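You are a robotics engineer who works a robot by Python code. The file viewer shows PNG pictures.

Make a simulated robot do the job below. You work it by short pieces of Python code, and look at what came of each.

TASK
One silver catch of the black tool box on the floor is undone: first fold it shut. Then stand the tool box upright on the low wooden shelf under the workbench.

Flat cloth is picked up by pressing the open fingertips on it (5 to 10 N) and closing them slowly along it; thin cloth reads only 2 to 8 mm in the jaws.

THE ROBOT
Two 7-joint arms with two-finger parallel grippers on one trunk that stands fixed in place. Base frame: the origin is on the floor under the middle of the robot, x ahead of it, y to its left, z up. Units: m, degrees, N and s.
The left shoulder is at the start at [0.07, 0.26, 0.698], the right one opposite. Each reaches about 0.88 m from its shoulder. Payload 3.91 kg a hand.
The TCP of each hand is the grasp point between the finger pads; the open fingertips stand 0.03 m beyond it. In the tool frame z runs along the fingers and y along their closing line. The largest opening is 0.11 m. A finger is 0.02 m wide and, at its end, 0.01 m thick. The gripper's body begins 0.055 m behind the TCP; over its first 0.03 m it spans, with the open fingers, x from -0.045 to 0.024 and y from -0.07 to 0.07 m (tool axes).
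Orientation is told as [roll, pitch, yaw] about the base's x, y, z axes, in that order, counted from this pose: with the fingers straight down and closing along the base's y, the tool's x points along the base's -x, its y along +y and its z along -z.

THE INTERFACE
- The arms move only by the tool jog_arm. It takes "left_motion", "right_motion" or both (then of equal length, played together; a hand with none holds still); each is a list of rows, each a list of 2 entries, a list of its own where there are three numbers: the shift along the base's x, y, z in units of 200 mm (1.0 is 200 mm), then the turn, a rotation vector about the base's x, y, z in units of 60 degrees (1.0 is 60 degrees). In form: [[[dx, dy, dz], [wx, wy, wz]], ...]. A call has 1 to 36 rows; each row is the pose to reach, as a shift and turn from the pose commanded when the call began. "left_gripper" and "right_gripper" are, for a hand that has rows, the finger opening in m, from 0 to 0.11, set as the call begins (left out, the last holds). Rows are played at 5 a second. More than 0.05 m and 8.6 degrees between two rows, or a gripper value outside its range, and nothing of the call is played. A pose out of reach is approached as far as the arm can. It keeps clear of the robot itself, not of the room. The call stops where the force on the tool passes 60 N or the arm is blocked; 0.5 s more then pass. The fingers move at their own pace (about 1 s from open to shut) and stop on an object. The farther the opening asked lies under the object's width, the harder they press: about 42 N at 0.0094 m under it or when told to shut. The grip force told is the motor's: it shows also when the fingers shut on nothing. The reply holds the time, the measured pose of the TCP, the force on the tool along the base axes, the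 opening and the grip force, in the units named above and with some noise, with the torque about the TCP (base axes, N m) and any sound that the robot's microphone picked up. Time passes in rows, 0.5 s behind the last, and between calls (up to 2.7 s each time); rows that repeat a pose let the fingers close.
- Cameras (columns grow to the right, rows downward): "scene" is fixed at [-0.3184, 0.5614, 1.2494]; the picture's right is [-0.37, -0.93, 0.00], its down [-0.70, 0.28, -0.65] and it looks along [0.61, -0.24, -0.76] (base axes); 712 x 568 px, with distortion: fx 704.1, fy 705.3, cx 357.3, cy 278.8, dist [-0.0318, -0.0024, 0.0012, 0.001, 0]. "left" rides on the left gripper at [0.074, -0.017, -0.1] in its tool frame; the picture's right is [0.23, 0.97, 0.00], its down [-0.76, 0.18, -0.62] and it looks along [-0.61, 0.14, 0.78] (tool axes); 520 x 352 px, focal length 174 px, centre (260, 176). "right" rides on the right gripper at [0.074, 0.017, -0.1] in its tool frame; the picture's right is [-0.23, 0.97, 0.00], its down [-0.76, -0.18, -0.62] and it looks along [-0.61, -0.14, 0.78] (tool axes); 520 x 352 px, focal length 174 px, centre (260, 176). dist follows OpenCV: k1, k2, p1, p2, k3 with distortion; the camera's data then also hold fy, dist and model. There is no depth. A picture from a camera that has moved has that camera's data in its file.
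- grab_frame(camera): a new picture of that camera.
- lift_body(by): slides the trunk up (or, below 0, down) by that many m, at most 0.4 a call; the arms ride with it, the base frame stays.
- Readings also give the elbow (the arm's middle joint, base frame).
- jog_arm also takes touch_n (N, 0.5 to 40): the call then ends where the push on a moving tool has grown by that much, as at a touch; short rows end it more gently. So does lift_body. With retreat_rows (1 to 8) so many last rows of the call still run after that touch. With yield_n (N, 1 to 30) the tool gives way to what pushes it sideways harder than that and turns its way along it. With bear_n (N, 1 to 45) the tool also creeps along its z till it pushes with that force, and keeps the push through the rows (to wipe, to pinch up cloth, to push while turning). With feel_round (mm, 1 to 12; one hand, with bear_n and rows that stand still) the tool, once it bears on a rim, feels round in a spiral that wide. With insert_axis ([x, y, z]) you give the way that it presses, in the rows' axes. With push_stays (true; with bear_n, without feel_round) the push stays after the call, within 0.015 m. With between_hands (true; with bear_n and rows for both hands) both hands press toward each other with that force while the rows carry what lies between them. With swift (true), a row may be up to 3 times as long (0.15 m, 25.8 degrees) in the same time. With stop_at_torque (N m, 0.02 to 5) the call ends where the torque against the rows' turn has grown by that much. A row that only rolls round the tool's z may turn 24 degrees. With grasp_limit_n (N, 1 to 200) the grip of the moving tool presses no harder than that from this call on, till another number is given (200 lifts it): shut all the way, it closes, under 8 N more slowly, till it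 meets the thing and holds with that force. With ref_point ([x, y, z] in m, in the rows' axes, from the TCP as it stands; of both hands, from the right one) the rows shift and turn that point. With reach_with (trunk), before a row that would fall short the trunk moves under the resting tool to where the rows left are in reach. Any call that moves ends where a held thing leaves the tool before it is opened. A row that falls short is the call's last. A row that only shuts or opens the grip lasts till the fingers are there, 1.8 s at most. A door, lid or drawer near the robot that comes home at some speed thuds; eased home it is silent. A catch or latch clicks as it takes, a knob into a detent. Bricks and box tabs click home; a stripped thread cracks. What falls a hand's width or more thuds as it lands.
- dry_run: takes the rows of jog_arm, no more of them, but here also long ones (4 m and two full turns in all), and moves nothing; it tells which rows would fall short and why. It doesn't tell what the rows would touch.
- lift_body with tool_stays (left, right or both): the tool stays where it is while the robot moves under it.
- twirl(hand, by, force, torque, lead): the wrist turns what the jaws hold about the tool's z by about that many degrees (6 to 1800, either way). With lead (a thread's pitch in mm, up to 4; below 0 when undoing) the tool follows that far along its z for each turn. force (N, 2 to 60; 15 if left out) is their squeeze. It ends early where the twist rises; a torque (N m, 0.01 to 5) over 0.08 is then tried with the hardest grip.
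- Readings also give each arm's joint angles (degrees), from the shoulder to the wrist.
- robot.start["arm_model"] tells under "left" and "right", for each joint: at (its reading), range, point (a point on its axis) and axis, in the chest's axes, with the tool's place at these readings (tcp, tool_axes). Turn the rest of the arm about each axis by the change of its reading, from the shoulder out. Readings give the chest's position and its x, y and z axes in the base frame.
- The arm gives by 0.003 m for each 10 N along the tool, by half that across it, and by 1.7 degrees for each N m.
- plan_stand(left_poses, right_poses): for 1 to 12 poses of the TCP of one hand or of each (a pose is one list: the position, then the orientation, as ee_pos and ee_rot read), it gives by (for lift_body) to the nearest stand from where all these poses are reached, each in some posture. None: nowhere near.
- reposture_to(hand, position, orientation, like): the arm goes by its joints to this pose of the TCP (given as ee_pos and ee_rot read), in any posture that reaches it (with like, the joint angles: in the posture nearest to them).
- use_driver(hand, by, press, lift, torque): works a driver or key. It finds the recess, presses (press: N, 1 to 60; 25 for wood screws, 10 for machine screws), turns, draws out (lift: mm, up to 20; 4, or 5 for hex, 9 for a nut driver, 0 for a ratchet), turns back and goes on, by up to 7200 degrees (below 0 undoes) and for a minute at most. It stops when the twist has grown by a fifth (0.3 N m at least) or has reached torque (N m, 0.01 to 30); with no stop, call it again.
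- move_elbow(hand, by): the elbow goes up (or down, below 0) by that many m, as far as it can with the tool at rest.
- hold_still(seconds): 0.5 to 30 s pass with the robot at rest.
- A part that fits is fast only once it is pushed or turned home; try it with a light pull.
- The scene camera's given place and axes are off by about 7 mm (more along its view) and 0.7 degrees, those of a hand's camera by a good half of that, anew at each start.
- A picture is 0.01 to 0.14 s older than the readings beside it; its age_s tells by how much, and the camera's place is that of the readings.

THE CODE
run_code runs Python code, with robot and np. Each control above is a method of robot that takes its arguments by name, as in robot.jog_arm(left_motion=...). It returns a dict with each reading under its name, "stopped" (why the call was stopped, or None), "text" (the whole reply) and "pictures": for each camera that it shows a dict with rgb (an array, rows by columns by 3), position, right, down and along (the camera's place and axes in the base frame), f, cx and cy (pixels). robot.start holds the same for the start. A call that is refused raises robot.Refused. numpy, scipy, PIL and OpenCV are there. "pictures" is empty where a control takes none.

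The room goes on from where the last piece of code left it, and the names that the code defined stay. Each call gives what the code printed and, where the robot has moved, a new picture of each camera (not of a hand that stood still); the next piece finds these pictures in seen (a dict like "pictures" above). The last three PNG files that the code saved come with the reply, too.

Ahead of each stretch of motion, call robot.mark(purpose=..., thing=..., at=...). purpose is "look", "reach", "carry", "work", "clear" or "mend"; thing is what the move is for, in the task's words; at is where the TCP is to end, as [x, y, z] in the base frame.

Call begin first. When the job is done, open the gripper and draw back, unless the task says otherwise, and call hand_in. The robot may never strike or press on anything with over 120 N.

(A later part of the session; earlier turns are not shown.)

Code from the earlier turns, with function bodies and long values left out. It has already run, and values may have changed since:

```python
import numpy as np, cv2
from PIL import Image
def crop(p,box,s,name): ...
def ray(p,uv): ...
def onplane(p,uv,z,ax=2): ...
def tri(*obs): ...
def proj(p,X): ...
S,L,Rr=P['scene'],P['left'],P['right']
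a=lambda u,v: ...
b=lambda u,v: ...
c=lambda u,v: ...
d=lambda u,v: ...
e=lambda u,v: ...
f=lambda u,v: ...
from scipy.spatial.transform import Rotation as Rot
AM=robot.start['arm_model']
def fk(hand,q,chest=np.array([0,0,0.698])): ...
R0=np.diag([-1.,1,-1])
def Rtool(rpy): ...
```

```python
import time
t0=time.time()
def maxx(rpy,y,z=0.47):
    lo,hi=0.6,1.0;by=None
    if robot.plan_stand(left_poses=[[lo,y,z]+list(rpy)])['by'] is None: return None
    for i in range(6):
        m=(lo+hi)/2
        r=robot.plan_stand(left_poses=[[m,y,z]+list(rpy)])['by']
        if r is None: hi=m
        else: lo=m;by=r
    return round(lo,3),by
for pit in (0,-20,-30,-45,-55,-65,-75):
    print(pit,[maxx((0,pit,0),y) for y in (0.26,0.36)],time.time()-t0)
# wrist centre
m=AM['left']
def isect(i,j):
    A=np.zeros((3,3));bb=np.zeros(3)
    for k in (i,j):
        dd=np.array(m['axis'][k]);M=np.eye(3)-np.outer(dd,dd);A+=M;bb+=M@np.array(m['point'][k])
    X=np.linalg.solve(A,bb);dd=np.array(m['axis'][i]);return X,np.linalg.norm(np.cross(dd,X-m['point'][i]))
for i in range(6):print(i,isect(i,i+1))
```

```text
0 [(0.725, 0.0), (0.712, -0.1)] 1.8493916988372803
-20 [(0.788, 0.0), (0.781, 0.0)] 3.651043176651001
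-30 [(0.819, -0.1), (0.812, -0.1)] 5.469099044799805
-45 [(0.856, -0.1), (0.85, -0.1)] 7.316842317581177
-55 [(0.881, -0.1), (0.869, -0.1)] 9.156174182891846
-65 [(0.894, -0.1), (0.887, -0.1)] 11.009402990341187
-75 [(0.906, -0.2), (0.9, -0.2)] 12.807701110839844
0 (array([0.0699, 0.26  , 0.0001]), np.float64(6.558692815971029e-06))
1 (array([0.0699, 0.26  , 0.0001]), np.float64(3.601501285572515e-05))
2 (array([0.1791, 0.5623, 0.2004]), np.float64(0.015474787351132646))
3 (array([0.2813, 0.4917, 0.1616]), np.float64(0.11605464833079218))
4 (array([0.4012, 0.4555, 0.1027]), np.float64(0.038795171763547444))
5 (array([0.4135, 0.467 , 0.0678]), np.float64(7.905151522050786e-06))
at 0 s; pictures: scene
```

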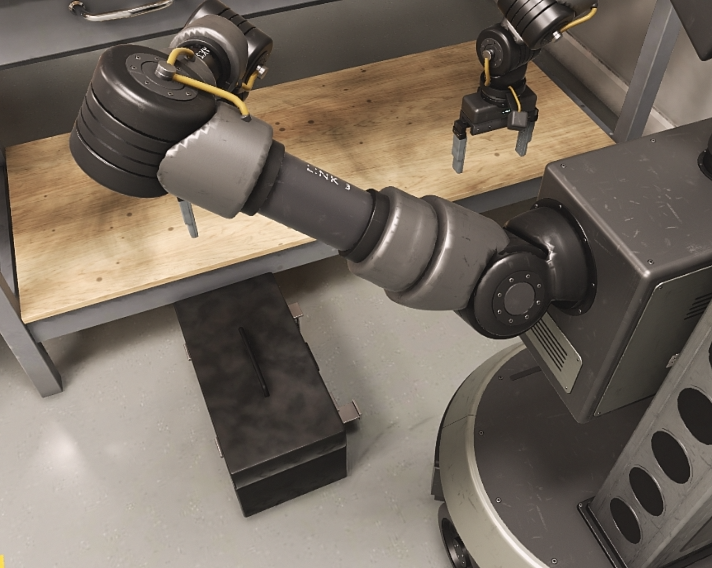

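```python
from scipy.spatial.transform import Slerp
cur={'p':np.array(robot.start['left_ee_pos']),'R':Rtool(robot.start['left_ee_rot'])}
def row(p,R,c=None):
    c=c or cur
    return [((np.array(p)-c['p'])/0.2).tolist(),(np.degrees(Rot.from_matrix(R@c['R'].T).as_rotvec())/60).tolist()]
W=[([0.32,0.25,0.16],[40,0,0]),([0.32,0.30,0.11],[40,0,0]),([0.32,0.32,0.17],[40,0,0]),([0.33,0.32,0.28],[30,-10,0]),([0.39,0.47,0.28],[0,-50,0]),([0.425,0.47,0.215],[0,-50,0]),([0.39,0.46,0.3],[0,-50,0]),([0.39,0.42,0.49],[0,-50,0]),([0.85,0.33,0.49],[0,-50,0]),([0.85,0.33,0.45],[0,-50,0])]
r=robot.dry_run(left_motion=[row(p,Rtool(o)) for p,o in W]);print(r)
print(robot.plan_stand(left_poses=[p+o for p,o in W]))
for i in range(len(W)):print(i,robot.plan_stand(left_poses=[W[i][0]+W[i][1]])['by'])
```

```text
{'stopped': None, 'text': 'left hand would fall short: row 1, 2, 3, 4, 5, 6, 7, 8, 9, 10 (row 1: joint 2, 7 at its end (1 is at the shoulder); short by 0.294 m and 25.0 degrees; another posture of the arm reaches the last pose; with reach_with the robot looks for a place from which the rows are in reach)', 'left hand would fall short': 'row 1, 2, 3, 4, 5, 6, 7, 8, 9, 10 (row 1: joint 2, 7 at its end (1 is at the shoulder); short by 0.294 m and 25.0 degrees; another posture of the arm reaches the last pose; with reach_with the robot looks for a place from which the rows are in reach)', 'pictures': {}}
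{'stopped': None, 'text': 'by: None', 'by': None, 'pictures': {}}
0 None
1 0.0
2 0.1
3 0.1
4 0.0
5 0.0
6 0.0
7 0.1
8 0.0
9 -0.1
at 0 s; pictures: scene
```

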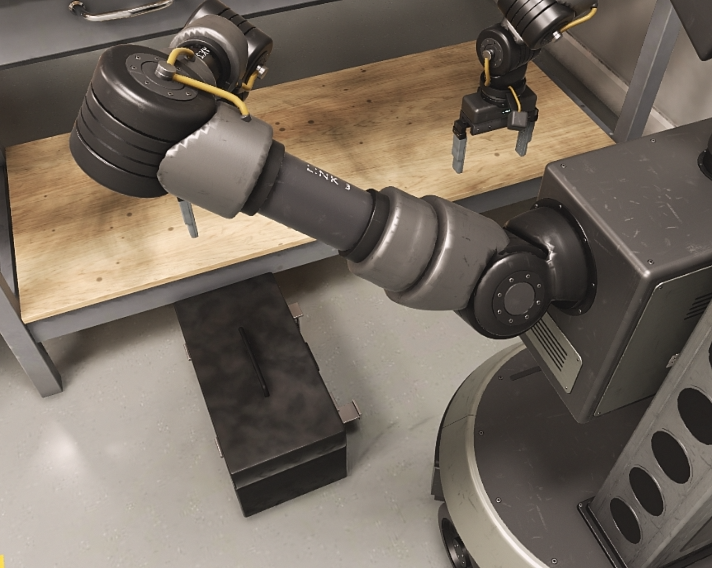

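```python
from scipy.optimize import least_squares
def ik(hand,p,R,q0,cz=0.698,w=1e-4):
    rg=np.array(AM[hand]['range']);ch=np.array([0,0,cz]);q0=np.clip(q0,rg[:,0]+1.1,rg[:,1]-1.1)
    def res(q):
        t,Rm,_=fk(hand,q,ch)
        return np.r_[t-p,0.2*Rot.from_matrix(Rm@R.T).as_rotvec(),w*np.radians(q-q0)]
    s=least_squares(res,q0,bounds=(rg[:,0]+1,rg[:,1]-1),max_nfev=60)
    return s.x,np.linalg.norm(s.fun[:6])
rng=np.random.default_rng(0)
def sols(hand,p,R,cz,n=14):
    rg=np.array(AM[hand]['range']);out=[]
    for i in range(n):
        q,er=ik(hand,np.array(p),R,rng.uniform(rg[:,0],rg[:,1]),cz)
        if er<1e-3: out.append(q)
    for q in sorted(out,key=lambda q:q[2]):
        print('   ',np.round(q).astype(int),'elbow',np.round(fk(hand,q,np.array([0,0,cz]))[2][3],2))
for cz in (0.6,):
    for p in ([0.425,0.47,0.215],[0.39,0.45,0.49],[0.85,0.33,0.47]):
        print(cz,p);sols('left',p,Rtool([0,-50,0]),cz)
    print('right');sols('right',[0.32,0.30,0.11],Rtool([45,0,0]),cz)
curR={'p':np.array(robot.start['right_ee_pos']),'R':Rtool(robot.start['right_ee_rot'])}
for o in ([45,0,0],[0,-45,90],[0,-45,60],[0,45,-90],[45,0,-20]):
  for dz in (0,0.1):
    W=[([0.33,0.26,0.16+dz],o),([0.32,0.30,0.11+dz],o),([0.32,0.33,0.17+dz],o)]
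    print(o,dz,robot.dry_run(right_motion=[row(p,Rtool(o),curR) for p,o in W])['text'])
```

```text
0.6 [0.425, 0.47, 0.215]
    [  75   81 -137  121   27  -37   80] elbow [0.14 0.63 0.56]
    [ 24  83 -78 121  18 -36  78] elbow [0.11 0.63 0.53]
    [-28  56   6 121 -19 -36  67] elbow [-0.    0.58  0.4 ]
    [ -6  16  46 119 -77 -44  52] elbow [0.05 0.38 0.24]
    [  19   -7   49  118   83 -109 -129] elbow [0.21 0.24 0.25]
    [  24  -11   58  119   69 -107 -126] elbow [0.24 0.21 0.26]
    [  64  -13  124  121  -22 -103 -101] elbow [0.4  0.2  0.42]
    [169 100 143 121  11 -36  75] elbow [0.08 0.63 0.51]
0.6 [0.39, 0.45, 0.49]
0.6 [0.85, 0.33, 0.47]
    [ 88  26 -71  45 -50 -24  91] elbow [0.42 0.4  0.6 ]
    [ 87  26 -67  44 -50 -26  89] elbow [0.42 0.4  0.59]
    [ 86  26 -65  44 -50 -27  88] elbow [0.42 0.4  0.59]
    [ 79  23 -43  44 -50 -40  72] elbow [0.42 0.39 0.56]
    [ 76  22 -34  45 -49 -46  65] elbow [0.42 0.39 0.54]
    [ 72  19 -20  47 -44 -55  52] elbow [0.42 0.37 0.52]
right
    [ 46 -17 -99  65 -27 -21 144] elbow [ 0.32 -0.12  0.35]
    [ 43 -17 -95  65 -28 -23 140] elbow [ 0.31 -0.12  0.34]
    [ 43 -17 -95  65 -28 -23 139] elbow [ 0.31 -0.12  0.34]
    [ 38 -16 -87  64 -31 -26 132] elbow [ 0.29 -0.13  0.32]
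    [ 33 -16 -78  64 -34 -30 122] elbow [ 0.27 -0.12  0.31]
    [ 31 -17 -74  64 -35 -32 118] elbow [ 0.26 -0.12  0.3 ]
    [ 28 -17 -70  63 -36 -35 113] elbow [ 0.24 -0.12  0.29]
    [ 16 -22 -50  63 -35 -46  89] elbow [ 0.18 -0.1   0.28]
[45, 0, 0] 0 right hand would fall short: row 1, 2, 3 (row 1: joint 2, 7 at its end (1 is at the shoulder); short by 0.045 m and 4.0 degrees; the last pose is in reach with the trunk moved by -0.2 m; with reach_with the robot looks for a place from which the rows are in reach)
[45, 0, 0] 0.1 right hand would fall short: row 2, 3 (row 2: joint 2, 7 at its end (1 is at the shoulder); short by 0.054 m and 0.0 degrees; the last pose is in reach with the trunk moved by -0.1 m; with reach_with the robot looks for a place from which the rows are in reach)
[0, -45, 90] 0 right hand would fall short: row 1, 2, 3 (row 1: the arm would meet the robot's body; short by 0.309 m and 68.0 degrees; no clear posture reaches the last pose from here; with reach_with the robot looks for a place from which the rows are in reach)
[0, -45, 90] 0.1 right hand would fall short: row 1, 2, 3 (row 1: the arm would meet the robot's body; short by 0.254 m and 67.0 degrees; the last pose is in reach with the trunk moved by -0.15 m; with reach_with the robot looks for a place from which the rows are in reach)
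[0, -45, 60] 0 right hand would fall short: row 1, 2, 3 (row 1: joint 2, 7 at its end (1 is at the shoulder); short by 0.246 m and 40.0 degrees; no clear posture reaches the last pose from here; with reach_with the robot looks for a place from which the rows are in reach)
[0, -45, 60] 0.1 right hand would fall short: row 1, 2, 3 (row 1: joint 2, 7 at its end (1 is at the shoulder); short by 0.186 m and 37.0 degrees; no clear posture reaches the last pose from here; it does with the tool turned by [26.0, 2.0, 15.0] degrees about the base axes; with reach_with the robot looks for a place from which the rows are in reach)
[0, 45, -90] 0 right hand would fall short: row 2, 3 (row 2: the arm would meet the robot's body; short by 0.046 m and 0.0 degrees; the last pose is in reach with the trunk moved by -0.2 m; with reach_with the robot looks for a place from which the rows are in reach)
[0, 45, -90] 0.1 right hand would fall short: row 3 (row 3: the arm would meet the robot's body; short by 0.044 m and 0.0 degrees; the last pose is in reach with the trunk moved by -0.1 m; with reach_with the robot looks for a place from which the rows are in reach)
[45, 0, -20] 0 right hand would fall short: row 1, 2, 3 (row 1: the arm would meet the robot's body; short by 0.014 m and 2.0 degrees; no clear posture reaches the last pose from here; with reach_with the robot looks for a place from which the rows are in reach)
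[45, 0, -20] 0.1 right hand would fall short: row 2, 3 (row 2: the arm would meet the robot's body; short by 0.043 m and 0.0 degrees; no clear posture reaches the last pose from here; with reach_with the robot looks for a place from which the rows are in reach)
at 0 s; pictures: scene
```

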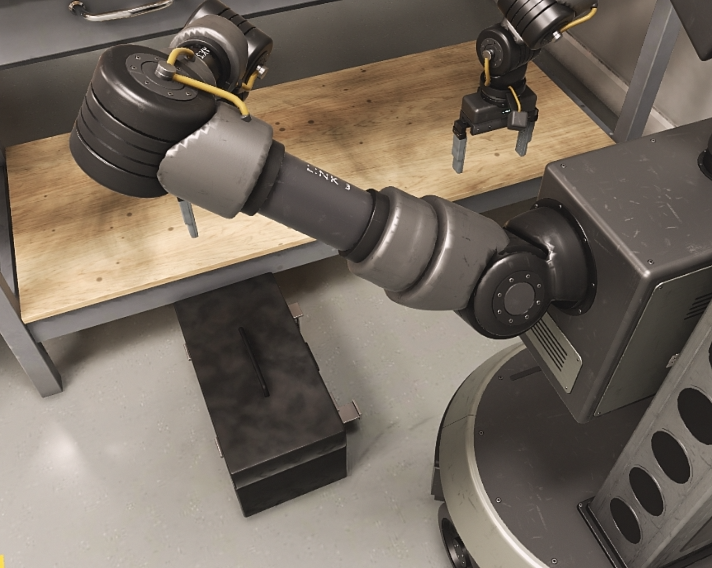

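```python
def Rdir(tilt,az,spin):
    # fingers lean by tilt toward azimuth az; spin = yaw before leaning
    axv=np.array([np.sin(np.radians(az)),-np.cos(np.radians(az)),0])
    return Rot.from_rotvec(axv*np.radians(tilt)).as_matrix()@Rtool([0,0,spin])
def rpy(R): return Rot.from_matrix(R@R0).as_euler('xyz',degrees=True).tolist()
print(Rdir(40,90,0)[:,2])
tips=[np.array(v) for v in ([0.32,0.29,0.14],[0.32,0.30,0.095],[0.32,0.325,0.095],[0.32,0.345,0.15])]
for tilt,az in ((35,90),(40,110),(45,130)):
  for spin in (-135,-90,-45,0,45,90,135,180):
    R=Rdir(tilt,az,spin)
    print(tilt,az,spin,[robot.plan_stand(left_poses=[(t-0.03*R[:,2]).tolist()+rpy(R)])['by'] for t in tips])
for spin in (-90,0):
    R=Rdir(38,100,spin);print(spin);sols('left',tips[2]-0.03*R[:,2],R,0.698,16)
```

```text
[ 0.      0.6428 -0.766 ]
35 90 -135 [0.0, 0.0, 0.0, 0.0]
35 90 -90 [0.1, 0.0, 0.0, 0.0]
35 90 -45 [0.0, 0.0, 0.0, 0.0]
35 90 0 [0.0, 0.0, 0.0, 0.0]
35 90 45 [0.1, 0.0, 0.0, 0.0]
35 90 90 [0.1, 0.0, 0.0, 0.0]
35 90 135 [0.1, 0.0, 0.0, 0.0]
35 90 180 [0.0, 0.0, 0.0, 0.0]
40 110 -135 [0.0, 0.0, 0.0, 0.0]
40 110 -90 [0.0, 0.0, 0.0, 0.0]
40 110 -45 [0.0, 0.0, 0.0, 0.0]
40 110 0 [0.0, -0.1, 0.0, 0.1]
40 110 45 [0.1, 0.1, 0.0, 0.1]
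40 110 90 [0.1, 0.1, 0.0, 0.1]
40 110 135 [0.1, 0.1, 0.0, 0.1]
40 110 180 [0.0, 0.0, 0.0, 0.0]
45 130 -135 [0.0, -0.1, -0.1, 0.0]
45 130 -90 [0.0, -0.1, -0.1, 0.0]
45 130 -45 [None, -0.2, -0.1, 0.0]
45 130 0 [0.0, -0.1, -0.1, 0.0]
45 130 45 [-0.1, -0.1, -0.1, -0.1]
45 130 90 [0.1, 0.1, 0.1, 0.1]
45 130 135 [0.1, -0.2, 0.1, 0.1]
45 130 180 [0.0, -0.1, -0.1, 0.0]
-90
    [  60   11 -131   85  -83  -24   92] elbow [0.39 0.31 0.49]
    [  60   11 -131   85  -83  -24   92] elbow [0.38 0.31 0.49]
    [   7   26  -50   95    2 -112  -47] elbow [0.13 0.4  0.35]
    [   3   22  -40   94  -16 -112  -37] elbow [0.12 0.39 0.34]
    [   3   21  -36   94  -22 -112  -34] elbow [0.11 0.38 0.34]
    [   1   16  -26   92  -41 -114  -24] elbow [0.1  0.35 0.33]
    [   1   16  -26   92  -41 -114  -24] elbow [0.1  0.35 0.33]
0
    [  17   29  -74   92   41 -114   22] elbow [0.18 0.42 0.37]
    [  14   29  -68   93   32 -113   27] elbow [0.17 0.42 0.37]
    [   8   27  -54   95    9 -112   40] elbow [0.14 0.41 0.35]
    [   7   26  -50   95    2 -112   43] elbow [0.13 0.4  0.35]
    [   6   26  -50   95    1 -112   43] elbow [0.13 0.4  0.35]
    [   5   24  -45   95   -7 -112   48] elbow [0.12 0.4  0.35]
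    [   4   23  -42   95  -11 -112   50] elbow [0.12 0.39 0.35]
at 0 s; pictures: scene
```

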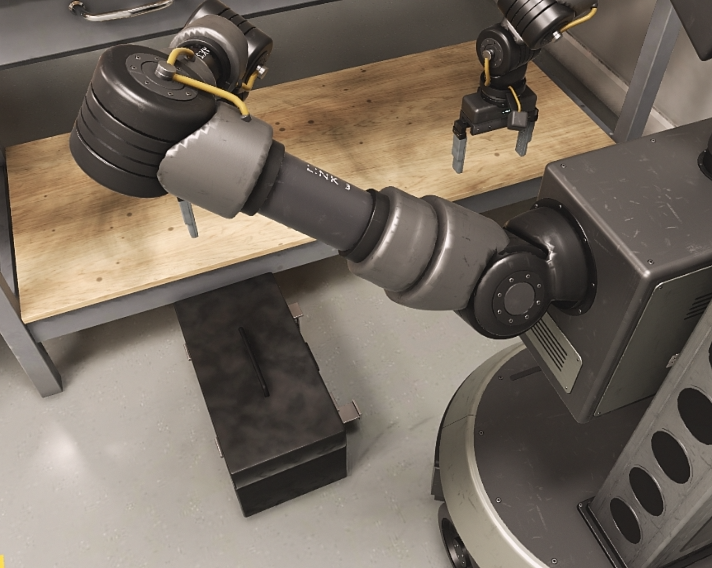

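```python
qs=np.array(robot.start['left_joint angles'])
Rc=Rdir(33,90,0)
def track(q,W,cz,n=4,show=True):
    p0,R0_,_=fk('left',q,np.array([0,0,cz]))
    for p,R in W:
        sl=Slerp([0,1],Rot.from_matrix([R0_,R]));worst=0
        for s in np.linspace(0,1,n+1)[1:]:
            q,er=ik('left',p0+(np.array(p)-p0)*s,sl(s).as_matrix(),q,cz,1e-3);worst=max(worst,er)
        pts=fk('left',q,np.array([0,0,cz]))[2]
        if show:print(np.round(p,3),np.round(q).astype(int),'err',round(worst,4),'elbow',np.round(pts[3],2),'j5',np.round(pts[4],2))
        p0,R0_=np.array(p),R
    return q
pa=np.array([0.335,0.275,0.21])
qa,er=ik('left',pa,Rc,np.array([0,30,-40,100,-10,-105,55]),0.698,1e-3);print(qa,er)
for s in np.linspace(0,1,11):
    t,Rm,pts=fk('left',qs+(qa-qs)*s);print(round(s,1),t,Rm[:,2],pts[3],pts[5])
Rg=Rtool([0,-50,2])
W=[(t-0.03*Rc[:,2],Rc) for t in tips]+[([0.33,0.31,0.24],Rdir(28,80,0)),([0.36,0.39,0.31],Rdir(30,35,0)),([0.385,0.47,0.27],Rg),([0.425,0.47,0.215],Rg),([0.40,0.49,0.30],Rg),([0.40,0.55,0.49],Rg),([0.6,0.48,0.49],Rg),([0.8,0.38,0.49],Rg),([0.85,0.33,0.49],Rg),([0.85,0.33,0.455],Rg)]
q=track(qa,W,0.698)
```

```text
[   4.3244   29.3074  -45.9458  115.1958    0.0093 -114.       43.6979] 0.027235215423426325
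0.0 [0.4135 0.4669 0.5754] [ 0.0002 -0.0004 -1.    ] [0.1942 0.5587 0.8968] [0.4135 0.467  0.7654]
0.1 [0.4324 0.5048 0.5332] [ 0.2007 -0.0204 -0.9794] [0.1637 0.5951 0.8499] [0.3942 0.5087 0.7193]
0.2 [0.4463 0.5339 0.489 ] [ 0.3767 -0.0041 -0.9263] [0.1361 0.621  0.7954] [0.3747 0.5347 0.6649]
0.3 [0.4543 0.5531 0.4427] [ 0.5117  0.0502 -0.8577] [0.1129 0.6354 0.7353] [0.357  0.5436 0.6057]
0.4 [0.4557 0.5604 0.3947] [ 0.5941  0.136  -0.7928] [0.0954 0.6379 0.6718] [0.3427 0.5346 0.5453]
0.5 [0.4503 0.5535 0.3456] [ 0.6185  0.2388 -0.7486] [0.0841 0.6284 0.6075] [0.3327 0.5082 0.4879]
0.6 [0.4384 0.5304 0.2977] [ 0.5864  0.3404 -0.735 ] [0.0795 0.6073 0.545 ] [0.3269 0.4658 0.4373]
0.7 [0.4206 0.4899 0.2543] [ 0.5052  0.4229 -0.7523] [0.0814 0.5752 0.4868] [0.3245 0.4096 0.3972]
0.8 [0.3975 0.4327 0.2199] [ 0.3856  0.4737 -0.7918] [0.089  0.5333 0.4353] [0.3242 0.3427 0.3704]
0.9 [0.3696 0.3616 0.1993] [ 0.2399  0.4893 -0.8384] [0.1014 0.483  0.3924] [0.3239 0.2687 0.3586]
1.0 [0.3369 0.2818 0.1962] [ 0.0808  0.4765 -0.8755] [0.1171 0.426  0.3599] [0.3215 0.1913 0.3626]
[0.32  0.274 0.165] [   5   28  -51  108    0 -114   48] err 0.0054 elbow [0.12 0.41 0.35] j5 [0.27 0.24 0.32]
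[0.32  0.284 0.12 ] [   6   27  -52  100    0 -107   50] err 0.0 elbow [0.12 0.41 0.35] j5 [0.27 0.24 0.29]
[0.32  0.309 0.12 ] [   4   29  -50  100    0 -106   48] err 0.0 elbow [0.11 0.42 0.36] j5 [0.27 0.26 0.29]
[0.32  0.329 0.175] [   2   32  -44  111    1 -113   42] err 0.0 elbow [0.1  0.44 0.37] j5 [0.27 0.28 0.34]
[0.33 0.31 0.24] [  -2   32  -36  125    0 -114   38] err 0.0127 elbow [0.09 0.45 0.37] j5 [0.25 0.29 0.39]
[0.36 0.39 0.31] [-14  38 -16 137  24 -97   9] err 0.0 elbow [0.03 0.49 0.4 ] j5 [0.22 0.35 0.44]
[0.385 0.47  0.27 ] [  22  -11   65  116   83 -110 -145] err 0.0001 elbow [0.23 0.21 0.36] j5 [0.3  0.42 0.42]
[0.425 0.47  0.215] [  49  -10  103  102   70  -94 -171] err 0.0 elbow [0.35 0.23 0.44] j5 [0.33 0.45 0.39]
[0.4  0.49 0.3 ] [  30  -12   72  119   60 -108 -128] err 0.0 elbow [0.26 0.21 0.38] j5 [0.3  0.43 0.44]
[0.4  0.55 0.49] [   4   32   19  137   83 -114  -71] err 0.0386 elbow [0.12 0.47 0.39] j5 [0.28 0.44 0.55]
[0.6  0.48 0.49] [  44   -6   49  110   -2 -100  -46] err 0.0216 elbow [0.35 0.24 0.44] j5 [0.43 0.42 0.56]
[0.8  0.38 0.49] [ 53   0  20  69   8 -71 -27] err 0.0 elbow [0.39 0.27 0.49] j5 [0.59 0.34 0.58]
[0.85 0.33 0.49] [ 60  -2  15  53  12 -61 -23] err 0.0 elbow [0.41 0.26 0.53] j5 [0.64 0.3  0.59]
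[0.85  0.33  0.455] [ 58  -2  17  50  10 -57 -23] err 0.0 elbow [0.41 0.26 0.52] j5 [0.63 0.3  0.56]
at 0 s; pictures: none, as the robot has not moved
```

```python
def rodr(a,t):
    K=np.array([[0,-a[2],a[1]],[a[2],0,-a[0]],[-a[1],a[0],0]]);return np.eye(3)+np.sin(t)*K+(1-np.cos(t))*K@K
MM={h:(np.array(AM[h]['point']),np.array(AM[h]['axis'])/np.linalg.norm(AM[h]['axis'],axis=1)[:,None],np.array(AM[h]['at']),np.array(AM[h]['tcp']),np.array(AM[h]['tool_axes']).T,np.array(AM[h]['range'])) for h in AM}
def fkj(hand,q,cz):
    Pp,A,at,tcp,TA,rg=MM[hand];Rm=np.eye(3);t=np.array([0,0,cz]);pts=[];axs=[]
    for i in range(7):
        pts.append(Rm@Pp[i]+t);axs.append(Rm@A[i]);r=rodr(A[i],np.radians(q[i]-at[i]));t=t+Rm@(Pp[i]-r@Pp[i]);Rm=Rm@r
    p=Rm@tcp+t;pts=np.array(pts);axs=np.array(axs)
    return p,Rm@TA,pts,np.r_[np.cross(axs,p-pts).T,0.2*axs.T]
def ik2(hand,p,R,q,cz,it=60,ns=0.3):
    rg=MM[hand][5];q=np.array(q,float)
    for k in range(it):
        t,Rm,pts,J=fkj(hand,q,cz)
        er=np.r_[p-t,0.2*cv2.Rodrigues(R@Rm.T)[0].ravel()]
        Jp=J.T@np.linalg.inv(J@J.T+2e-5*np.eye(6))
        g=np.exp(-(q-rg[:,0])/12)-np.exp(-(rg[:,1]-q)/12)
        dq=Jp@er+(ns*(np.eye(7)-Jp@J)@g if k<it-5 else 0)
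        mx=np.abs(dq).max()
        if mx>0.25:dq*=0.25/mx
        q=np.clip(q+np.degrees(dq),rg[:,0],rg[:,1])
    return q,np.linalg.norm(er)
def margin(q,h='left'):
    rg=MM[h][5];return np.minimum(q-rg[:,0],rg[:,1]-q).min()
for cz in (0.62,0.698,0.8):
  for tilt,az in ((25,90),(30,90),(35,90),(30,60),(40,60),(45,50)):
    R=Rdir(tilt,az,0);out=[]
    for seed in ([5,28,-50,100,0,-100,48],[55,20,-125,90,-70,-30,150],[55,30,-125,90,70,-100,-30]):
        ms=[]
        for t in (tips[1],tips[3]):
            q,er=ik2('left',t-0.03*R[:,2],R,seed,cz);ms.append(int(margin(q)) if er<1e-3 else -1)
        out.append((ms,np.round(q).astype(int).tolist()))
    print(cz,tilt,az,out)
```

```text
0.62 25 90 [([-1, -1], [-3, 30, -28, 127, 5, -115, 25]), ([-1, -1], [81, 23, -135, 126, -80, -28, 172]), ([-1, -1], [12, 43, -58, 127, 35, -115, 22])]
0.62 30 90 [([-1, -1], [0, 32, -35, 126, 3, -115, 32]), ([-1, -1], [81, 18, -137, 124, -82, -25, 172]), ([-1, -1], [15, 42, -63, 126, 30, -115, 29])]
0.62 35 90 [([-1, -1], [4, 33, -42, 124, 1, -115, 38]), ([-1, -1], [80, 13, -139, 121, -84, -22, 172]), ([-1, -1], [18, 41, -66, 124, 25, -115, 35])]
0.62 30 60 [([8, 5], [0, 44, -47, 132, 4, -110, 50]), ([-1, -1], [113, -23, -147, 144, 13, -82, 171]), ([7, 5], [32, 52, -97, 132, 37, -110, 50])]
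0.62 40 60 [([1, -1], [13, 46, -67, 130, -6, -115, 71]), ([-1, -1], [49, 44, -122, 130, 34, -115, 69]), ([1, -1], [35, 48, -101, 130, 18, -115, 70])]
0.62 45 50 [([1, 0], [22, 49, -81, 130, -16, -115, 92]), ([-1, 0], [46, 46, -117, 130, 9, -115, 91]), ([1, 0], [37, 48, -104, 130, 0, -115, 92])]
0.698 25 90 [([12, 6], [-5, 29, -32, 114, 4, -108, 30]), ([-1, -1], [65, 28, -123, 110, -84, -37, 172]), ([11, 6], [2, 36, -49, 114, 28, -109, 22])]
0.698 30 90 [([9, 4], [-1, 32, -39, 113, 2, -111, 38]), ([-1, -1], [66, 22, -127, 107, -84, -34, 172]), ([8, 3], [7, 37, -56, 112, 23, -112, 30])]
0.698 35 90 [([6, 0], [3, 33, -47, 110, 1, -114, 44]), ([-1, -1], [66, 17, -132, 105, -84, -31, 172]), ([5, 0], [10, 36, -60, 110, 18, -114, 38])]
0.698 30 60 [([20, 17], [3, 44, -57, 119, 0, -97, 60]), ([18, -1], [63, 21, -134, 115, -84, -54, 172]), ([19, 16], [21, 47, -88, 118, 35, -98, 47])]
0.698 40 60 [([12, 10], [19, 44, -80, 116, -6, -105, 81]), ([11, -1], [59, 5, -147, 113, -84, -54, 172]), ([12, 9], [31, 44, -101, 116, 17, -105, 73])]
0.698 45 50 [([12, 9], [30, 44, -98, 116, -15, -105, 104]), ([11, 8], [18, 43, -77, 115, -38, -106, 112]), ([12, 9], [36, 44, -108, 116, -4, -105, 100])]
0.8 25 90 [([30, 23], [-3, 27, -37, 94, 1, -91, 38]), ([15, 10], [47, 29, -108, 86, -74, -47, 159]), ([33, 23], [-1, 27, -48, 92, 39, -91, 9])]
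0.8 30 90 [([27, 20], [2, 29, -46, 92, 1, -94, 45]), ([10, 5], [48, 24, -113, 83, -79, -46, 166]), ([29, 20], [5, 29, -58, 90, 37, -95, 19])]
0.8 35 90 [([24, 17], [6, 29, -54, 90, 0, -97, 50]), ([8, 0], [48, 19, -117, 78, -83, -44, 171]), ([25, 16], [9, 29, -67, 88, 35, -98, 27])]
0.8 30 60 [([36, 32], [10, 40, -72, 98, 5, -83, 67]), ([39, 34], [19, 39, -75, 96, -46, -81, 115]), ([37, 33], [5, 36, -72, 96, 45, -81, 29])]
0.8 40 60 [([28, 24], [23, 37, -94, 94, 1, -91, 86]), ([30, 24], [22, 36, -84, 93, -37, -91, 114]), ([31, 24], [24, 35, -104, 93, 37, -91, 59])]
0.8 45 50 [([27, 23], [33, 34, -115, 94, -4, -92, 109]), ([28, 22], [32, 34, -107, 93, -30, -92, 127]), ([31, 22], [34, 33, -124, 93, 28, -92, 85])]
at 0 s; pictures: none, as the robot has not moved
```

```python
for x in (0.85,0.865,0.88,0.9):
    W=[([0.6,-0.1,0.5],[0,-25,-40]),([0.75,-0.3,0.49],[0,-50,0]),([x,-0.3,0.49],[0,-50,0]),([x,-0.3,0.455],[0,-50,0])]
    rows=[row(p,Rdir(-o[1],0,-60),curR) for p,o in W]
    print(x,robot.dry_run(right_motion=rows)['text'])
def track(q,W,cz,n=5,show=True,ns=0.3):
    p0,R0_,_,_=fkj('left',q,cz)
    for p,R in W:
        sl=Slerp([0,1],Rot.from_matrix([R0_,R]));worst=0;mm=99
        for s in np.linspace(0,1,n+1)[1:]:
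            q,er=ik2('left',p0+(np.array(p)-p0)*s,sl(s).as_matrix(),q,cz,15,ns);worst=max(worst,er);mm=min(mm,margin(q))
        pts=fkj('left',q,cz)[2]
        if show:print(np.round(p,3),np.round(q).astype(int),'err',round(worst,4),'m',int(mm),'elbow',np.round(pts[3],2),'j5',np.round(pts[4],2))
        p0,R0_=np.array(p),R
    return q
Rc=Rdir(32,70,0)
for cz in (0.698,):
    Ra=Rdir(15,70,0);pa=np.array([0.37,0.34,0.34])
    qa,er=ik2('left',pa,Ra,[-10,50,-30,120,0,-80,50],cz);print(qa,er)
    for s in np.linspace(0,1,11):
        t,Rm,pts,_=fkj('left',qs+(qa-qs)*s,cz);print(round(s,1),t,Rm[:,2],pts[3],pts[5])
    W=[(t-0.03*Rc[:,2],Rc) for t in tips]+[([0.33,0.32,0.24],Rdir(28,60,0)),([0.36,0.39,0.29],Rdir(30,25,0)),([0.385,0.47,0.27],Rg),([0.425,0.47,0.215],Rg),([0.40,0.49,0.30],Rg),([0.40,0.56,0.49],Rg),([0.6,0.50,0.49],Rg),([0.8,0.38,0.49],Rg),([0.85,0.33,0.49],Rg),([0.85,0.33,0.455],Rg)]
    q=track(qa,W,cz)
```

```text
0.85 every row is in reach
0.865 every row is in reach
0.88 every row is in reach
0.9 right hand would fall short: row 3, 4 (row 3: joint 3 at its end (1 is at the shoulder); short by 0.006 m and 0.0 degrees; the last pose is in reach with the trunk moved by -0.05 m; with reach_with the robot looks for a place from which the rows are in reach)
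[   3.1516   18.2758   -7.3016  134.7953    5.8026 -115.        3.0316] 0.08375966291456792
0.0 [0.4135 0.4669 0.5754] [ 0.0002 -0.0004 -1.    ] [0.1942 0.5587 0.8968] [0.4135 0.467  0.7654]
0.1 [0.441  0.4825 0.5448] [ 0.2501 -0.0662 -0.9659] [0.1616 0.5976 0.8457] [0.3934 0.4951 0.7283]
0.2 [0.4679 0.4908 0.5227] [ 0.4858 -0.0992 -0.8684] [0.1322 0.6241 0.786 ] [0.3756 0.5096 0.6876]
0.3 [0.4907 0.4959 0.5083] [ 0.681  -0.0786 -0.7281] [0.1078 0.6371 0.7204] [0.3612 0.5109 0.6466]
0.4 [0.5058 0.5004 0.4977] [ 0.814   0.0025 -0.5808] [0.0897 0.6363 0.6515] [0.3511 0.5    0.6081]
0.5 [0.5112 0.5036 0.4857] [ 0.8735  0.1318 -0.4687] [0.0787 0.6216 0.5826] [0.3452 0.4786 0.5747]
0.6 [0.5065 0.5016 0.4674] [ 0.8605  0.2779 -0.427 ] [0.0751 0.5935 0.5168] [0.343  0.4489 0.5485]
0.7 [0.4933 0.4883 0.4412] [ 0.7875  0.3962 -0.4721] [0.0785 0.5532 0.457 ] [0.3436 0.4131 0.5308]
0.8 [0.4738 0.4574 0.4095] [ 0.6729  0.4417 -0.5934] [0.0881 0.502  0.4061] [0.3459 0.3736 0.5223]
0.9 [0.4502 0.4052 0.3796] [ 0.5343  0.3825 -0.7538] [0.1027 0.4419 0.3664] [0.3486 0.3325 0.5227]
1.0 [0.4232 0.3324 0.3608] [ 0.3821  0.2135 -0.8991] [0.1204 0.3751 0.3398] [0.3506 0.2918 0.5316]
[0.315 0.275 0.165] [   3   31  -50  113  -17 -108   68] err 0.0 m 3 elbow [0.11 0.43 0.36] j5 [0.25 0.25 0.33]
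[0.315 0.285 0.12 ] [   7   33  -60  105  -11 -100   70] err 0.0 m 8 elbow [0.13 0.44 0.37] j5 [0.25 0.26 0.3 ]
[0.315 0.31  0.12 ] [  6  36 -59 106  -8 -98  67] err 0.0 m 15 elbow [0.12 0.46 0.38] j5 [0.25 0.28 0.3 ]
[0.315 0.33  0.175] [   2   40  -52  116   -3 -104   57] err 0.0 m 11 elbow [0.1  0.48 0.39] j5 [0.24 0.3  0.35]
[0.33 0.32 0.24] [   0   40  -44  128    4 -108   45] err 0.0 m 7 elbow [0.09 0.49 0.39] j5 [0.24 0.3  0.4 ]
[0.36 0.39 0.29] [-16  32 -17 135  46 -90 -15] err 0.0 m 9 elbow [0.01 0.46 0.38] j5 [0.21 0.33 0.42]
[0.385 0.47  0.27 ] [  36  -16   87  118   54 -106 -138] err 0.0 m 4 elbow [0.29 0.18 0.4 ] j5 [0.29 0.42 0.42]
[0.425 0.47  0.215] [  56  -12  118  106   25  -91 -141] err 0.0 m 6 elbow [0.37 0.21 0.48] j5 [0.32 0.42 0.38]
[0.4  0.49 0.3 ] [  53  -14  109  120    8 -105 -114] err 0.0 m 8 elbow [0.36 0.2  0.47] j5 [0.29 0.42 0.43]
[0.4  0.56 0.49] [  54    2   84  130   -6 -115  -78] err 0.0779 m 0 elbow [0.38 0.31 0.48] j5 [0.28 0.5  0.57]
[0.6  0.5  0.49] [  44   -4   48  108    6 -100  -53] err 0.0428 m 0 elbow [0.35 0.26 0.44] j5 [0.44 0.43 0.57]
[0.8  0.38 0.49] [ 53   0  20  69   8 -71 -26] err 0.0 m 19 elbow [0.39 0.27 0.49] j5 [0.59 0.34 0.58]
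[0.85 0.33 0.49] [ 59   3   8  53   0 -62  -7] err 0.0 m 23 elbow [0.41 0.28 0.53] j5 [0.63 0.31 0.58]
[0.85  0.33  0.455] [ 57   7   1  50  -9 -57   7] err 0.0 m 26 elbow [0.4  0.31 0.52] j5 [0.63 0.33 0.56]
at 0 s; pictures: scene
```

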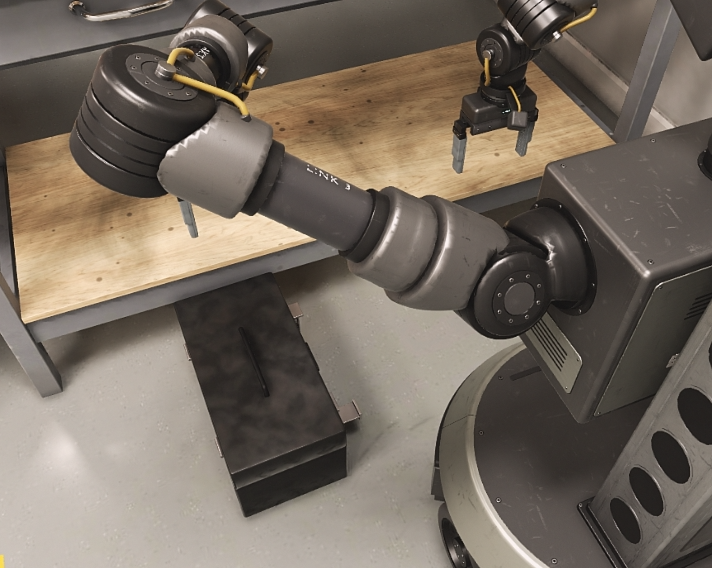

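```python
MM['left'][5][5]=[-85,85]
for cz in (0.698,0.75,0.8):
  for tilt,az in ((25,90),(30,80),(30,70),(35,70),(30,60),(35,60),(40,60)):
    R=Rdir(tilt,az,-25);ms=[]
    for t in (tips[0],tips[1],tips[3]):
        q,er=ik2('left',t-0.03*R[:,2],R,[50,25,-115,90,-70,-45,140],cz);ms.append(int(margin(q)) if er<1e-3 else -1)
    print(cz,tilt,az,ms,np.round(q).astype(int).tolist(),np.round(fkj('left',q,cz)[2][3],2))
Rc=Rdir(33,68,-22);Rg=Rtool([0,-48,2]);cz=0.8
for pa,Ra in ((np.array([0.36,0.33,0.33]),Rdir(10,68,-15)),(np.array([0.35,0.31,0.28]),Rdir(18,68,-20))):
    qa,er=ik2('left',pa,Ra,[50,45,-110,110,-60,-40,130],cz);print(qa,er)
    for s in np.linspace(0,1,11):
        t,Rm,pts,_=fkj('left',qs+(qa-qs)*s,cz);print(round(s,1),t,Rm[:,2],pts[3],pts[5])
W=[(t-0.03*Rc[:,2],Rc) for t in tips]+[([0.33,0.32,0.24],Rdir(28,60,-15)),([0.36,0.39,0.29],Rdir(30,25,-5)),([0.385,0.47,0.27],Rg),([0.425,0.47,0.215],Rg),([0.40,0.49,0.30],Rg),([0.40,0.53,0.49],Rg),([0.6,0.48,0.49],Rg),([0.8,0.36,0.49],Rg),([0.85,0.32,0.49],Rg),([0.85,0.32,0.455],Rg)]
q=track(qa,W,cz,ns=0.0)
q=track(qa,W,cz,ns=0.3)
```

```text
0.698 25 90 [3, 9, 8] [70, 24, -133, 111, -75, -34, 162] [0.4  0.39 0.56]
0.698 30 80 [-1, 3, -1] [69, 18, -136, 111, -82, -38, 172] [0.4  0.36 0.54]
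0.698 30 70 [-1, -1, -1] [67, 19, -136, 113, -84, -45, 172] [0.4  0.36 0.53]
0.698 35 70 [-1, -1, -1] [66, 12, -142, 111, -84, -42, 172] [0.4  0.32 0.53]
0.698 30 60 [-1, -1, -1] [65, 18, -138, 115, -84, -52, 172] [0.39 0.36 0.53]
0.698 35 60 [-1, -1, -1] [65, 10, -145, 114, -84, -49, 172] [0.4  0.31 0.52]
0.698 40 60 [-1, -1, -1] [63, 4, -147, 112, -84, -48, 172] [0.39 0.27 0.5 ]
0.75 25 90 [9, 13, 11] [62, 25, -128, 99, -73, -38, 151] [0.37 0.4  0.57]
0.75 30 80 [3, 7, 5] [61, 20, -132, 99, -78, -42, 163] [0.38 0.37 0.55]
0.75 30 70 [-1, 7, 4] [59, 21, -131, 101, -80, -49, 167] [0.37 0.37 0.55]
0.75 35 70 [-1, 2, -1] [58, 15, -135, 98, -84, -48, 172] [0.37 0.34 0.54]
0.75 30 60 [-1, 7, 2] [57, 24, -129, 103, -81, -58, 168] [0.36 0.39 0.54]
0.75 35 60 [-1, 0, -1] [55, 17, -134, 100, -84, -57, 172] [0.36 0.35 0.52]
0.75 40 60 [-1, -1, -1] [53, 12, -136, 97, -84, -56, 172] [0.36 0.32 0.51]
0.8 25 90 [12, 18, 15] [53, 26, -120, 88, -69, -42, 139] [0.34 0.4  0.58]
0.8 30 80 [7, 15, 10] [52, 22, -123, 87, -73, -47, 148] [0.34 0.38 0.56]
0.8 30 70 [7, 19, 10] [49, 25, -120, 89, -73, -56, 148] [0.33 0.39 0.56]
0.8 35 70 [2, 13, 4] [49, 19, -125, 86, -79, -54, 158] [0.34 0.36 0.55]
0.8 30 60 [7, 19, 14] [44, 30, -112, 92, -69, -66, 140] [0.3  0.42 0.55]
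0.8 35 60 [0, 15, 5] [44, 24, -118, 88, -79, -67, 154] [0.31 0.39 0.53]
0.8 40 60 [-1, 11, -1] [43, 19, -120, 83, -84, -67, 165] [0.31 0.36 0.52]
[  75.9732   41.94   -122.1594  118.9726  -65.8275  -34.4957  151.2988] 5.20740757162067e-16
0.0 [0.4135 0.4669 0.6774] [ 0.0002 -0.0004 -1.    ] [0.1942 0.5587 0.9988] [0.4135 0.467  0.8674]
0.1 [0.3797 0.5249 0.6423] [ 0.033  -0.0137 -0.9994] [0.1459 0.593  0.9659] [0.3734 0.5276 0.8321]
0.2 [0.3456 0.5532 0.5896] [ 0.0399 -0.051  -0.9979] [0.1109 0.6183 0.9188] [0.338  0.5629 0.7792]
0.3 [0.3196 0.551  0.5272] [ 0.0278 -0.1049 -0.9941] [0.0933 0.6337 0.863 ] [0.3142 0.5709 0.7161]
0.4 [0.3048 0.5225 0.4652] [ 0.0014 -0.1615 -0.9869] [0.0949 0.6388 0.8052] [0.3045 0.5532 0.6527]
0.5 [0.3001 0.4762 0.4116] [-0.035  -0.2036 -0.9784] [0.1152 0.6339 0.752 ] [0.3067 0.5149 0.5975]
0.6 [0.3019 0.4228 0.3711] [-0.0733 -0.2144 -0.974 ] [0.1515 0.6196 0.7095] [0.3158 0.4636 0.5562]
0.7 [0.3074 0.3736 0.344 ] [-0.0996 -0.1823 -0.9782] [0.1992 0.597  0.6825] [0.3263 0.4083 0.5299]
0.8 [0.3166 0.3382 0.3285] [-0.0958 -0.1035 -0.99  ] [0.2531 0.5675 0.6736] [0.3347 0.3579 0.5166]
0.9 [0.3325 0.323  0.3233] [-0.0442  0.0159 -0.9989] [0.3072 0.5326 0.6836] [0.3409 0.32   0.5131]
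1.0 [0.36 0.33 0.33] [ 0.065   0.161  -0.9848] [0.3559 0.4935 0.7117] [0.3476 0.2994 0.5171]
[  68.8453   30.17   -125.5641  111.7728  -70.8729  -42.216   157.9096] 1.8410966031475738e-16
0.0 [0.4135 0.4669 0.6774] [ 0.0002 -0.0004 -1.    ] [0.1942 0.5587 0.9988] [0.4135 0.467  0.8674]
0.1 [0.377  0.5306 0.6329] [ 0.0225 -0.0155 -0.9996] [0.1461 0.5967 0.9581] [0.3727 0.5336 0.8228]
0.2 [0.3379 0.56   0.5688] [ 0.0111 -0.054  -0.9985] [0.1122 0.6231 0.9027] [0.3357 0.5703 0.7585]
0.3 [0.3058 0.554  0.4951] [-0.0245 -0.1081 -0.9938] [0.0968 0.6368 0.8385] [0.3105 0.5745 0.6839]
0.4 [0.2849 0.5183 0.4237] [-0.0766 -0.1603 -0.9841] [0.1016 0.6374 0.7729] [0.2994 0.5487 0.6107]
0.5 [0.2742 0.4638 0.3638] [-0.1361 -0.1885 -0.9726] [0.1259 0.6253 0.7132] [0.3    0.4996 0.5486]
0.6 [0.2707 0.404  0.3198] [-0.188  -0.1738 -0.9667] [0.1663 0.6018 0.6658] [0.3063 0.437  0.5035]
0.7 [0.273  0.3519 0.2911] [-0.2103 -0.1069 -0.9718] [0.218  0.5684 0.6354] [0.3129 0.3722 0.4757]
0.8 [0.2833 0.3171 0.275 ] [-0.1775  0.0072 -0.9841] [0.2749 0.527  0.6245] [0.317  0.3157 0.462 ]
0.9 [0.3071 0.3037 0.2703] [-0.0697  0.1485 -0.9865] [0.3308 0.4798 0.6335] [0.3203 0.2755 0.4577]
1.0 [0.35 0.31 0.28] [ 0.1158  0.2865 -0.9511] [0.3803 0.4285 0.6607] [0.328  0.2556 0.4607]
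[0.314 0.275 0.165] [  51    9 -132   83  -77  -48  167] err 0.0 m 4 elbow [0.35 0.3  0.55] j5 [0.32 0.14 0.37]
[0.314 0.285 0.12 ] [  47    9 -135   73  -65  -47  156] err 0.0 m 7 elbow [0.33 0.29 0.53] j5 [0.32 0.16 0.34]
[0.314 0.31  0.12 ] [  48   11 -137   74  -61  -47  154] err 0.0 m 10 elbow [0.33 0.31 0.53] j5 [0.32 0.19 0.34]
[0.314 0.33  0.175] [  54   17 -135   89  -72  -51  164] err 0.0 m 8 elbow [0.35 0.35 0.56] j5 [0.32 0.2  0.38]
[0.33 0.32 0.24] [  56   26 -122  105  -84  -56  172] err 0.0064 m 0 elbow [0.35 0.4  0.59] j5 [0.34 0.21 0.46]
[0.36 0.39 0.29] [  69   53 -139  118  -11  -65  118] err 0.0 m 1 elbow [0.29 0.55 0.69] j5 [0.29 0.4  0.51]
[0.385 0.47  0.27 ] [  54   60 -147   99   54  -37   87] err 0.0 m 0 elbow [0.22 0.58 0.66] j5 [0.19 0.51 0.44]
[0.425 0.47  0.215] [  50   52 -143   83   46  -35  100] err 0.0 m 1 elbow [0.25 0.54 0.62] j5 [0.24 0.51 0.39]
[0.4  0.49 0.3 ] [  61   65 -147  102   48  -34   88] err 0.0 m 0 elbow [0.21 0.6  0.69] j5 [0.21 0.53 0.47]
[0.4  0.53 0.49] [  96  102 -130  126  -10  -29   88] err 0.0 m 0 elbow [0.01 0.63 0.77] j5 [0.21 0.56 0.66]
[0.6  0.48 0.49] [  96   67 -129  103  -14  -29  112] err 0.0 m 16 elbow [0.24 0.6  0.8 ] j5 [0.42 0.51 0.67]
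[0.8  0.36 0.49] [  89   31 -122   60  -22  -14  125] err 0.0 m 19 elbow [0.41 0.43 0.78] j5 [0.61 0.37 0.68]
[0.85 0.32 0.49] [  85   18 -121   37  -24   -4  125] err 0.0 m 25 elbow [0.44 0.35 0.75] j5 [0.65 0.32 0.67]
[0.85  0.32  0.455] [  80   15 -122   29  -21   -1  124] err 0.0 m 25 elbow [0.43 0.33 0.72] j5 [0.65 0.31 0.63]
[0.314 0.275 0.165] [  47   13 -123   82  -81  -54  163] err 0.0 m 3 elbow [0.33 0.32 0.53] j5 [0.33 0.15 0.37]
[0.314 0.285 0.12 ] [  38   17 -111   72  -67  -63  137] err 0.0 m 5 elbow [0.29 0.35 0.5 ] j5 [0.33 0.19 0.33]
[0.314 0.31  0.12 ] [  37   22 -108   74  -62  -65  131] err 0.0 m 18 elbow [0.28 0.38 0.51] j5 [0.33 0.22 0.34]
[0.314 0.33  0.175] [  47   23 -119   87  -78  -59  155] err 0.0 m 5 elbow [0.32 0.38 0.54] j5 [0.33 0.21 0.38]
[0.33 0.32 0.24] [  57   26 -123  105  -83  -56  172] err 0.0084 m 0 elbow [0.36 0.4  0.6 ] j5 [0.34 0.21 0.46]
[0.36 0.39 0.29] [  51   61 -114  118  -13  -66  104] err 0.0 m 1 elbow [0.23 0.58 0.66] j5 [0.28 0.41 0.51]
[0.385 0.47  0.27 ] [  24   68 -100  100   38  -30   75] err 0.0 m 24 elbow [0.14 0.6  0.64] j5 [0.19 0.5  0.43]
[0.425 0.47  0.215] [ 20  59 -89  85  30 -24  78] err 0.0 m 46 elbow [0.15 0.57 0.59] j5 [0.23 0.49 0.38]
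[0.4  0.49 0.3 ] [ 17  72 -84 103  29 -28  75] err 0.0 m 40 elbow [0.12 0.61 0.66] j5 [0.2  0.52 0.47]
[0.4  0.53 0.49] [ 25  99 -74 126   8 -29  90] err 0.0 m 18 elbow [0.06 0.64 0.83] j5 [0.21 0.56 0.66]
[0.6  0.48 0.49] [ 45  68 -56 102 -34 -33  97] err 0.0 m 21 elbow [0.2 0.6 0.7] j5 [0.41 0.52 0.66]
[0.8  0.36 0.49] [ 65  33 -63  57 -35 -31  85] err 0.0 m 45 elbow [0.38 0.44 0.67] j5 [0.61 0.39 0.66]
[0.85 0.32 0.49] [ 71  20 -67  34 -31 -24  79] err 0.0 m 31 elbow [0.42 0.36 0.69] j5 [0.65 0.34 0.66]
[0.85  0.32  0.455] [ 69  16 -67  26 -27 -19  75] err 0.0 m 23 elbow [0.42 0.34 0.68] j5 [0.65 0.34 0.63]
at 0 s; pictures: none, as the robot has not moved
```

```python
pa=np.array([0.36,0.32,0.32]);Ra=Rdir(10,80,-15)
qa,er=ik2('left',pa,Ra,[70,45,-115,118,-66,-35,145],0.798,ns=0.1);print(qa,er)
robot.mark(purpose='reach',thing='undone silver catch of the tool box',at=pa.tolist())
r=robot.lift_body(by=0.1);print(r['text'])
r=robot.reposture_to(hand='left',position=pa.tolist(),orientation=rpy(Ra),like=qa.tolist());print(r['text'])
```

```text
[  75.3389   39.1042 -122.2651  116.7018  -66.491   -32.1621  152.5599] 1.3597399555105182e-16
clock: 1.8
left_ee_pos: [0.4139, 0.4666, 0.6755]
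left_ee_rot: [-0.1, 0.0, 0.0]
left_wrist_force: [0.4, -0.1, -0.1]
left_moment: [0.01, 0.0, 0.0]
left_finger_gap: 0.1099
left_finger_force: 0.0
left_joint angles: [-25.1, 126.1, 23.6, 116.7, -68.8, 25.7, 136.9]
left_elbow: [0.1935, 0.5586, 0.9987]
right_ee_pos: [0.4574, 0.0181, 0.6174]
right_ee_rot: [-0.1, 0.0, 0.0]
right_wrist_force: [-0.3, -0.2, -0.3]
right_moment: [0.0, -0.01, 0.0]
right_finger_gap: 0.1101
right_finger_force: 0.0
right_joint angles: [123.5, -6.3, -119.5, 100.9, -51.4, 26.8, -162.3]
right_elbow: [0.3893, -0.1948, 0.9923]
trunk travel left (down, up): [-0.308, 0.632]
chest position: [0.0005, -0.0001, 0.7976]
chest axes: [[1.0, 0.0, -0.0002], [0.0, 1.0, -0.0003], [0.0002, 0.0003, 1.0]]
clock: 6.3
left_ee_pos: [0.3605, 0.3203, 0.3199]
left_ee_rot: [9.8, 1.2, -15.1]
left_wrist_force: [-0.1, -0.3, 0.1]
left_moment: [0.02, 0.0, -0.03]
left_finger_gap: 0.1099
left_finger_force: 0.0
left_joint angles: [73.5, 40.1, -119.0, 116.6, -68.9, -32.5, 151.9]
left_elbow: [0.3571, 0.4849, 0.6979]
right_ee_pos: [0.4574, 0.018, 0.6178]
right_ee_rot: [-0.1, 0.0, 0.0]
right_wrist_force: [0.2, 0.0, -0.7]
right_moment: [-0.02, 0.0, 0.01]
right_finger_gap: 0.1101
right_finger_force: 0.1
right_joint angles: [123.6, -6.2, -119.4, 100.9, -51.4, 27.0, -162.3]
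right_elbow: [0.3899, -0.1924, 0.9906]
trunk travel left (down, up): [-0.308, 0.632]
chest position: [0.0002, 0.0, 0.7977]
chest axes: [[1.0, 0.0, -0.0001], [0.0, 1.0, -0.0002], [0.0001, 0.0002, 1.0]]
at 6 s; pictures: scene, right, left
```

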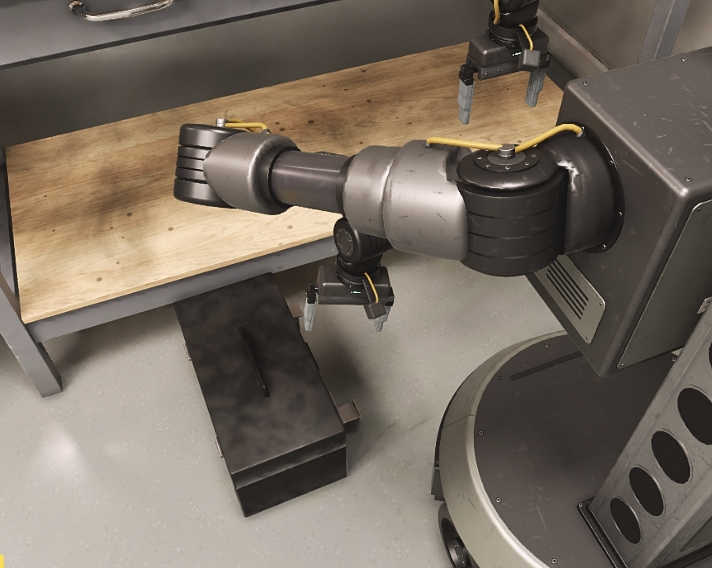

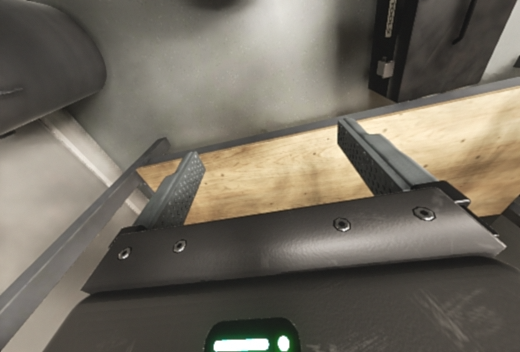

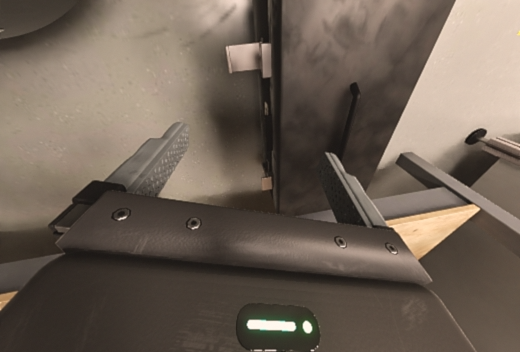

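```python
def avg(cam,n=4):
    fs=[robot.grab_frame(camera=cam)['pictures'][cam] for i in range(n)]
    p=dict(fs[0]);p['rgb']=np.mean([x['rgb'] for x in fs],0).round().astype(np.uint8)
    for k in ('position','right','down','along'):p[k]=np.mean([x[k] for x in fs],0)
    return p
def cropg(p,box,s,name,g=0.7):
    im=Image.fromarray((255*(p['rgb']/255.)**g).astype(np.uint8)).crop(box)
    im.resize((im.width*s,im.height*s),Image.BICUBIC).save(name)
L1=seen['left'];R1=seen['right'];S1=seen['scene']
print({k:v for k,v in L1.items() if k!='rgb'})
cropg(L1,(215,25,295,95),14,'a.png');cropg(L1,(240,70,400,230),7,'b.png');cropg(R1,(360,0,500,110),8,'c.png',0.55)
```

```text
{'position': array([0.2817, 0.3046, 0.4164]), 'right': array([0.0336, 0.9843, 0.1735]), 'down': array([ 0.7643, -0.1371,  0.6301]), 'along': array([ 0.6439,  0.1115, -0.7569]), 'f': 174.2, 'cx': 260.0, 'cy': 176.0, 'age_s': 0.033}
at 6 s; pictures: a.png, b.png, c.png
```

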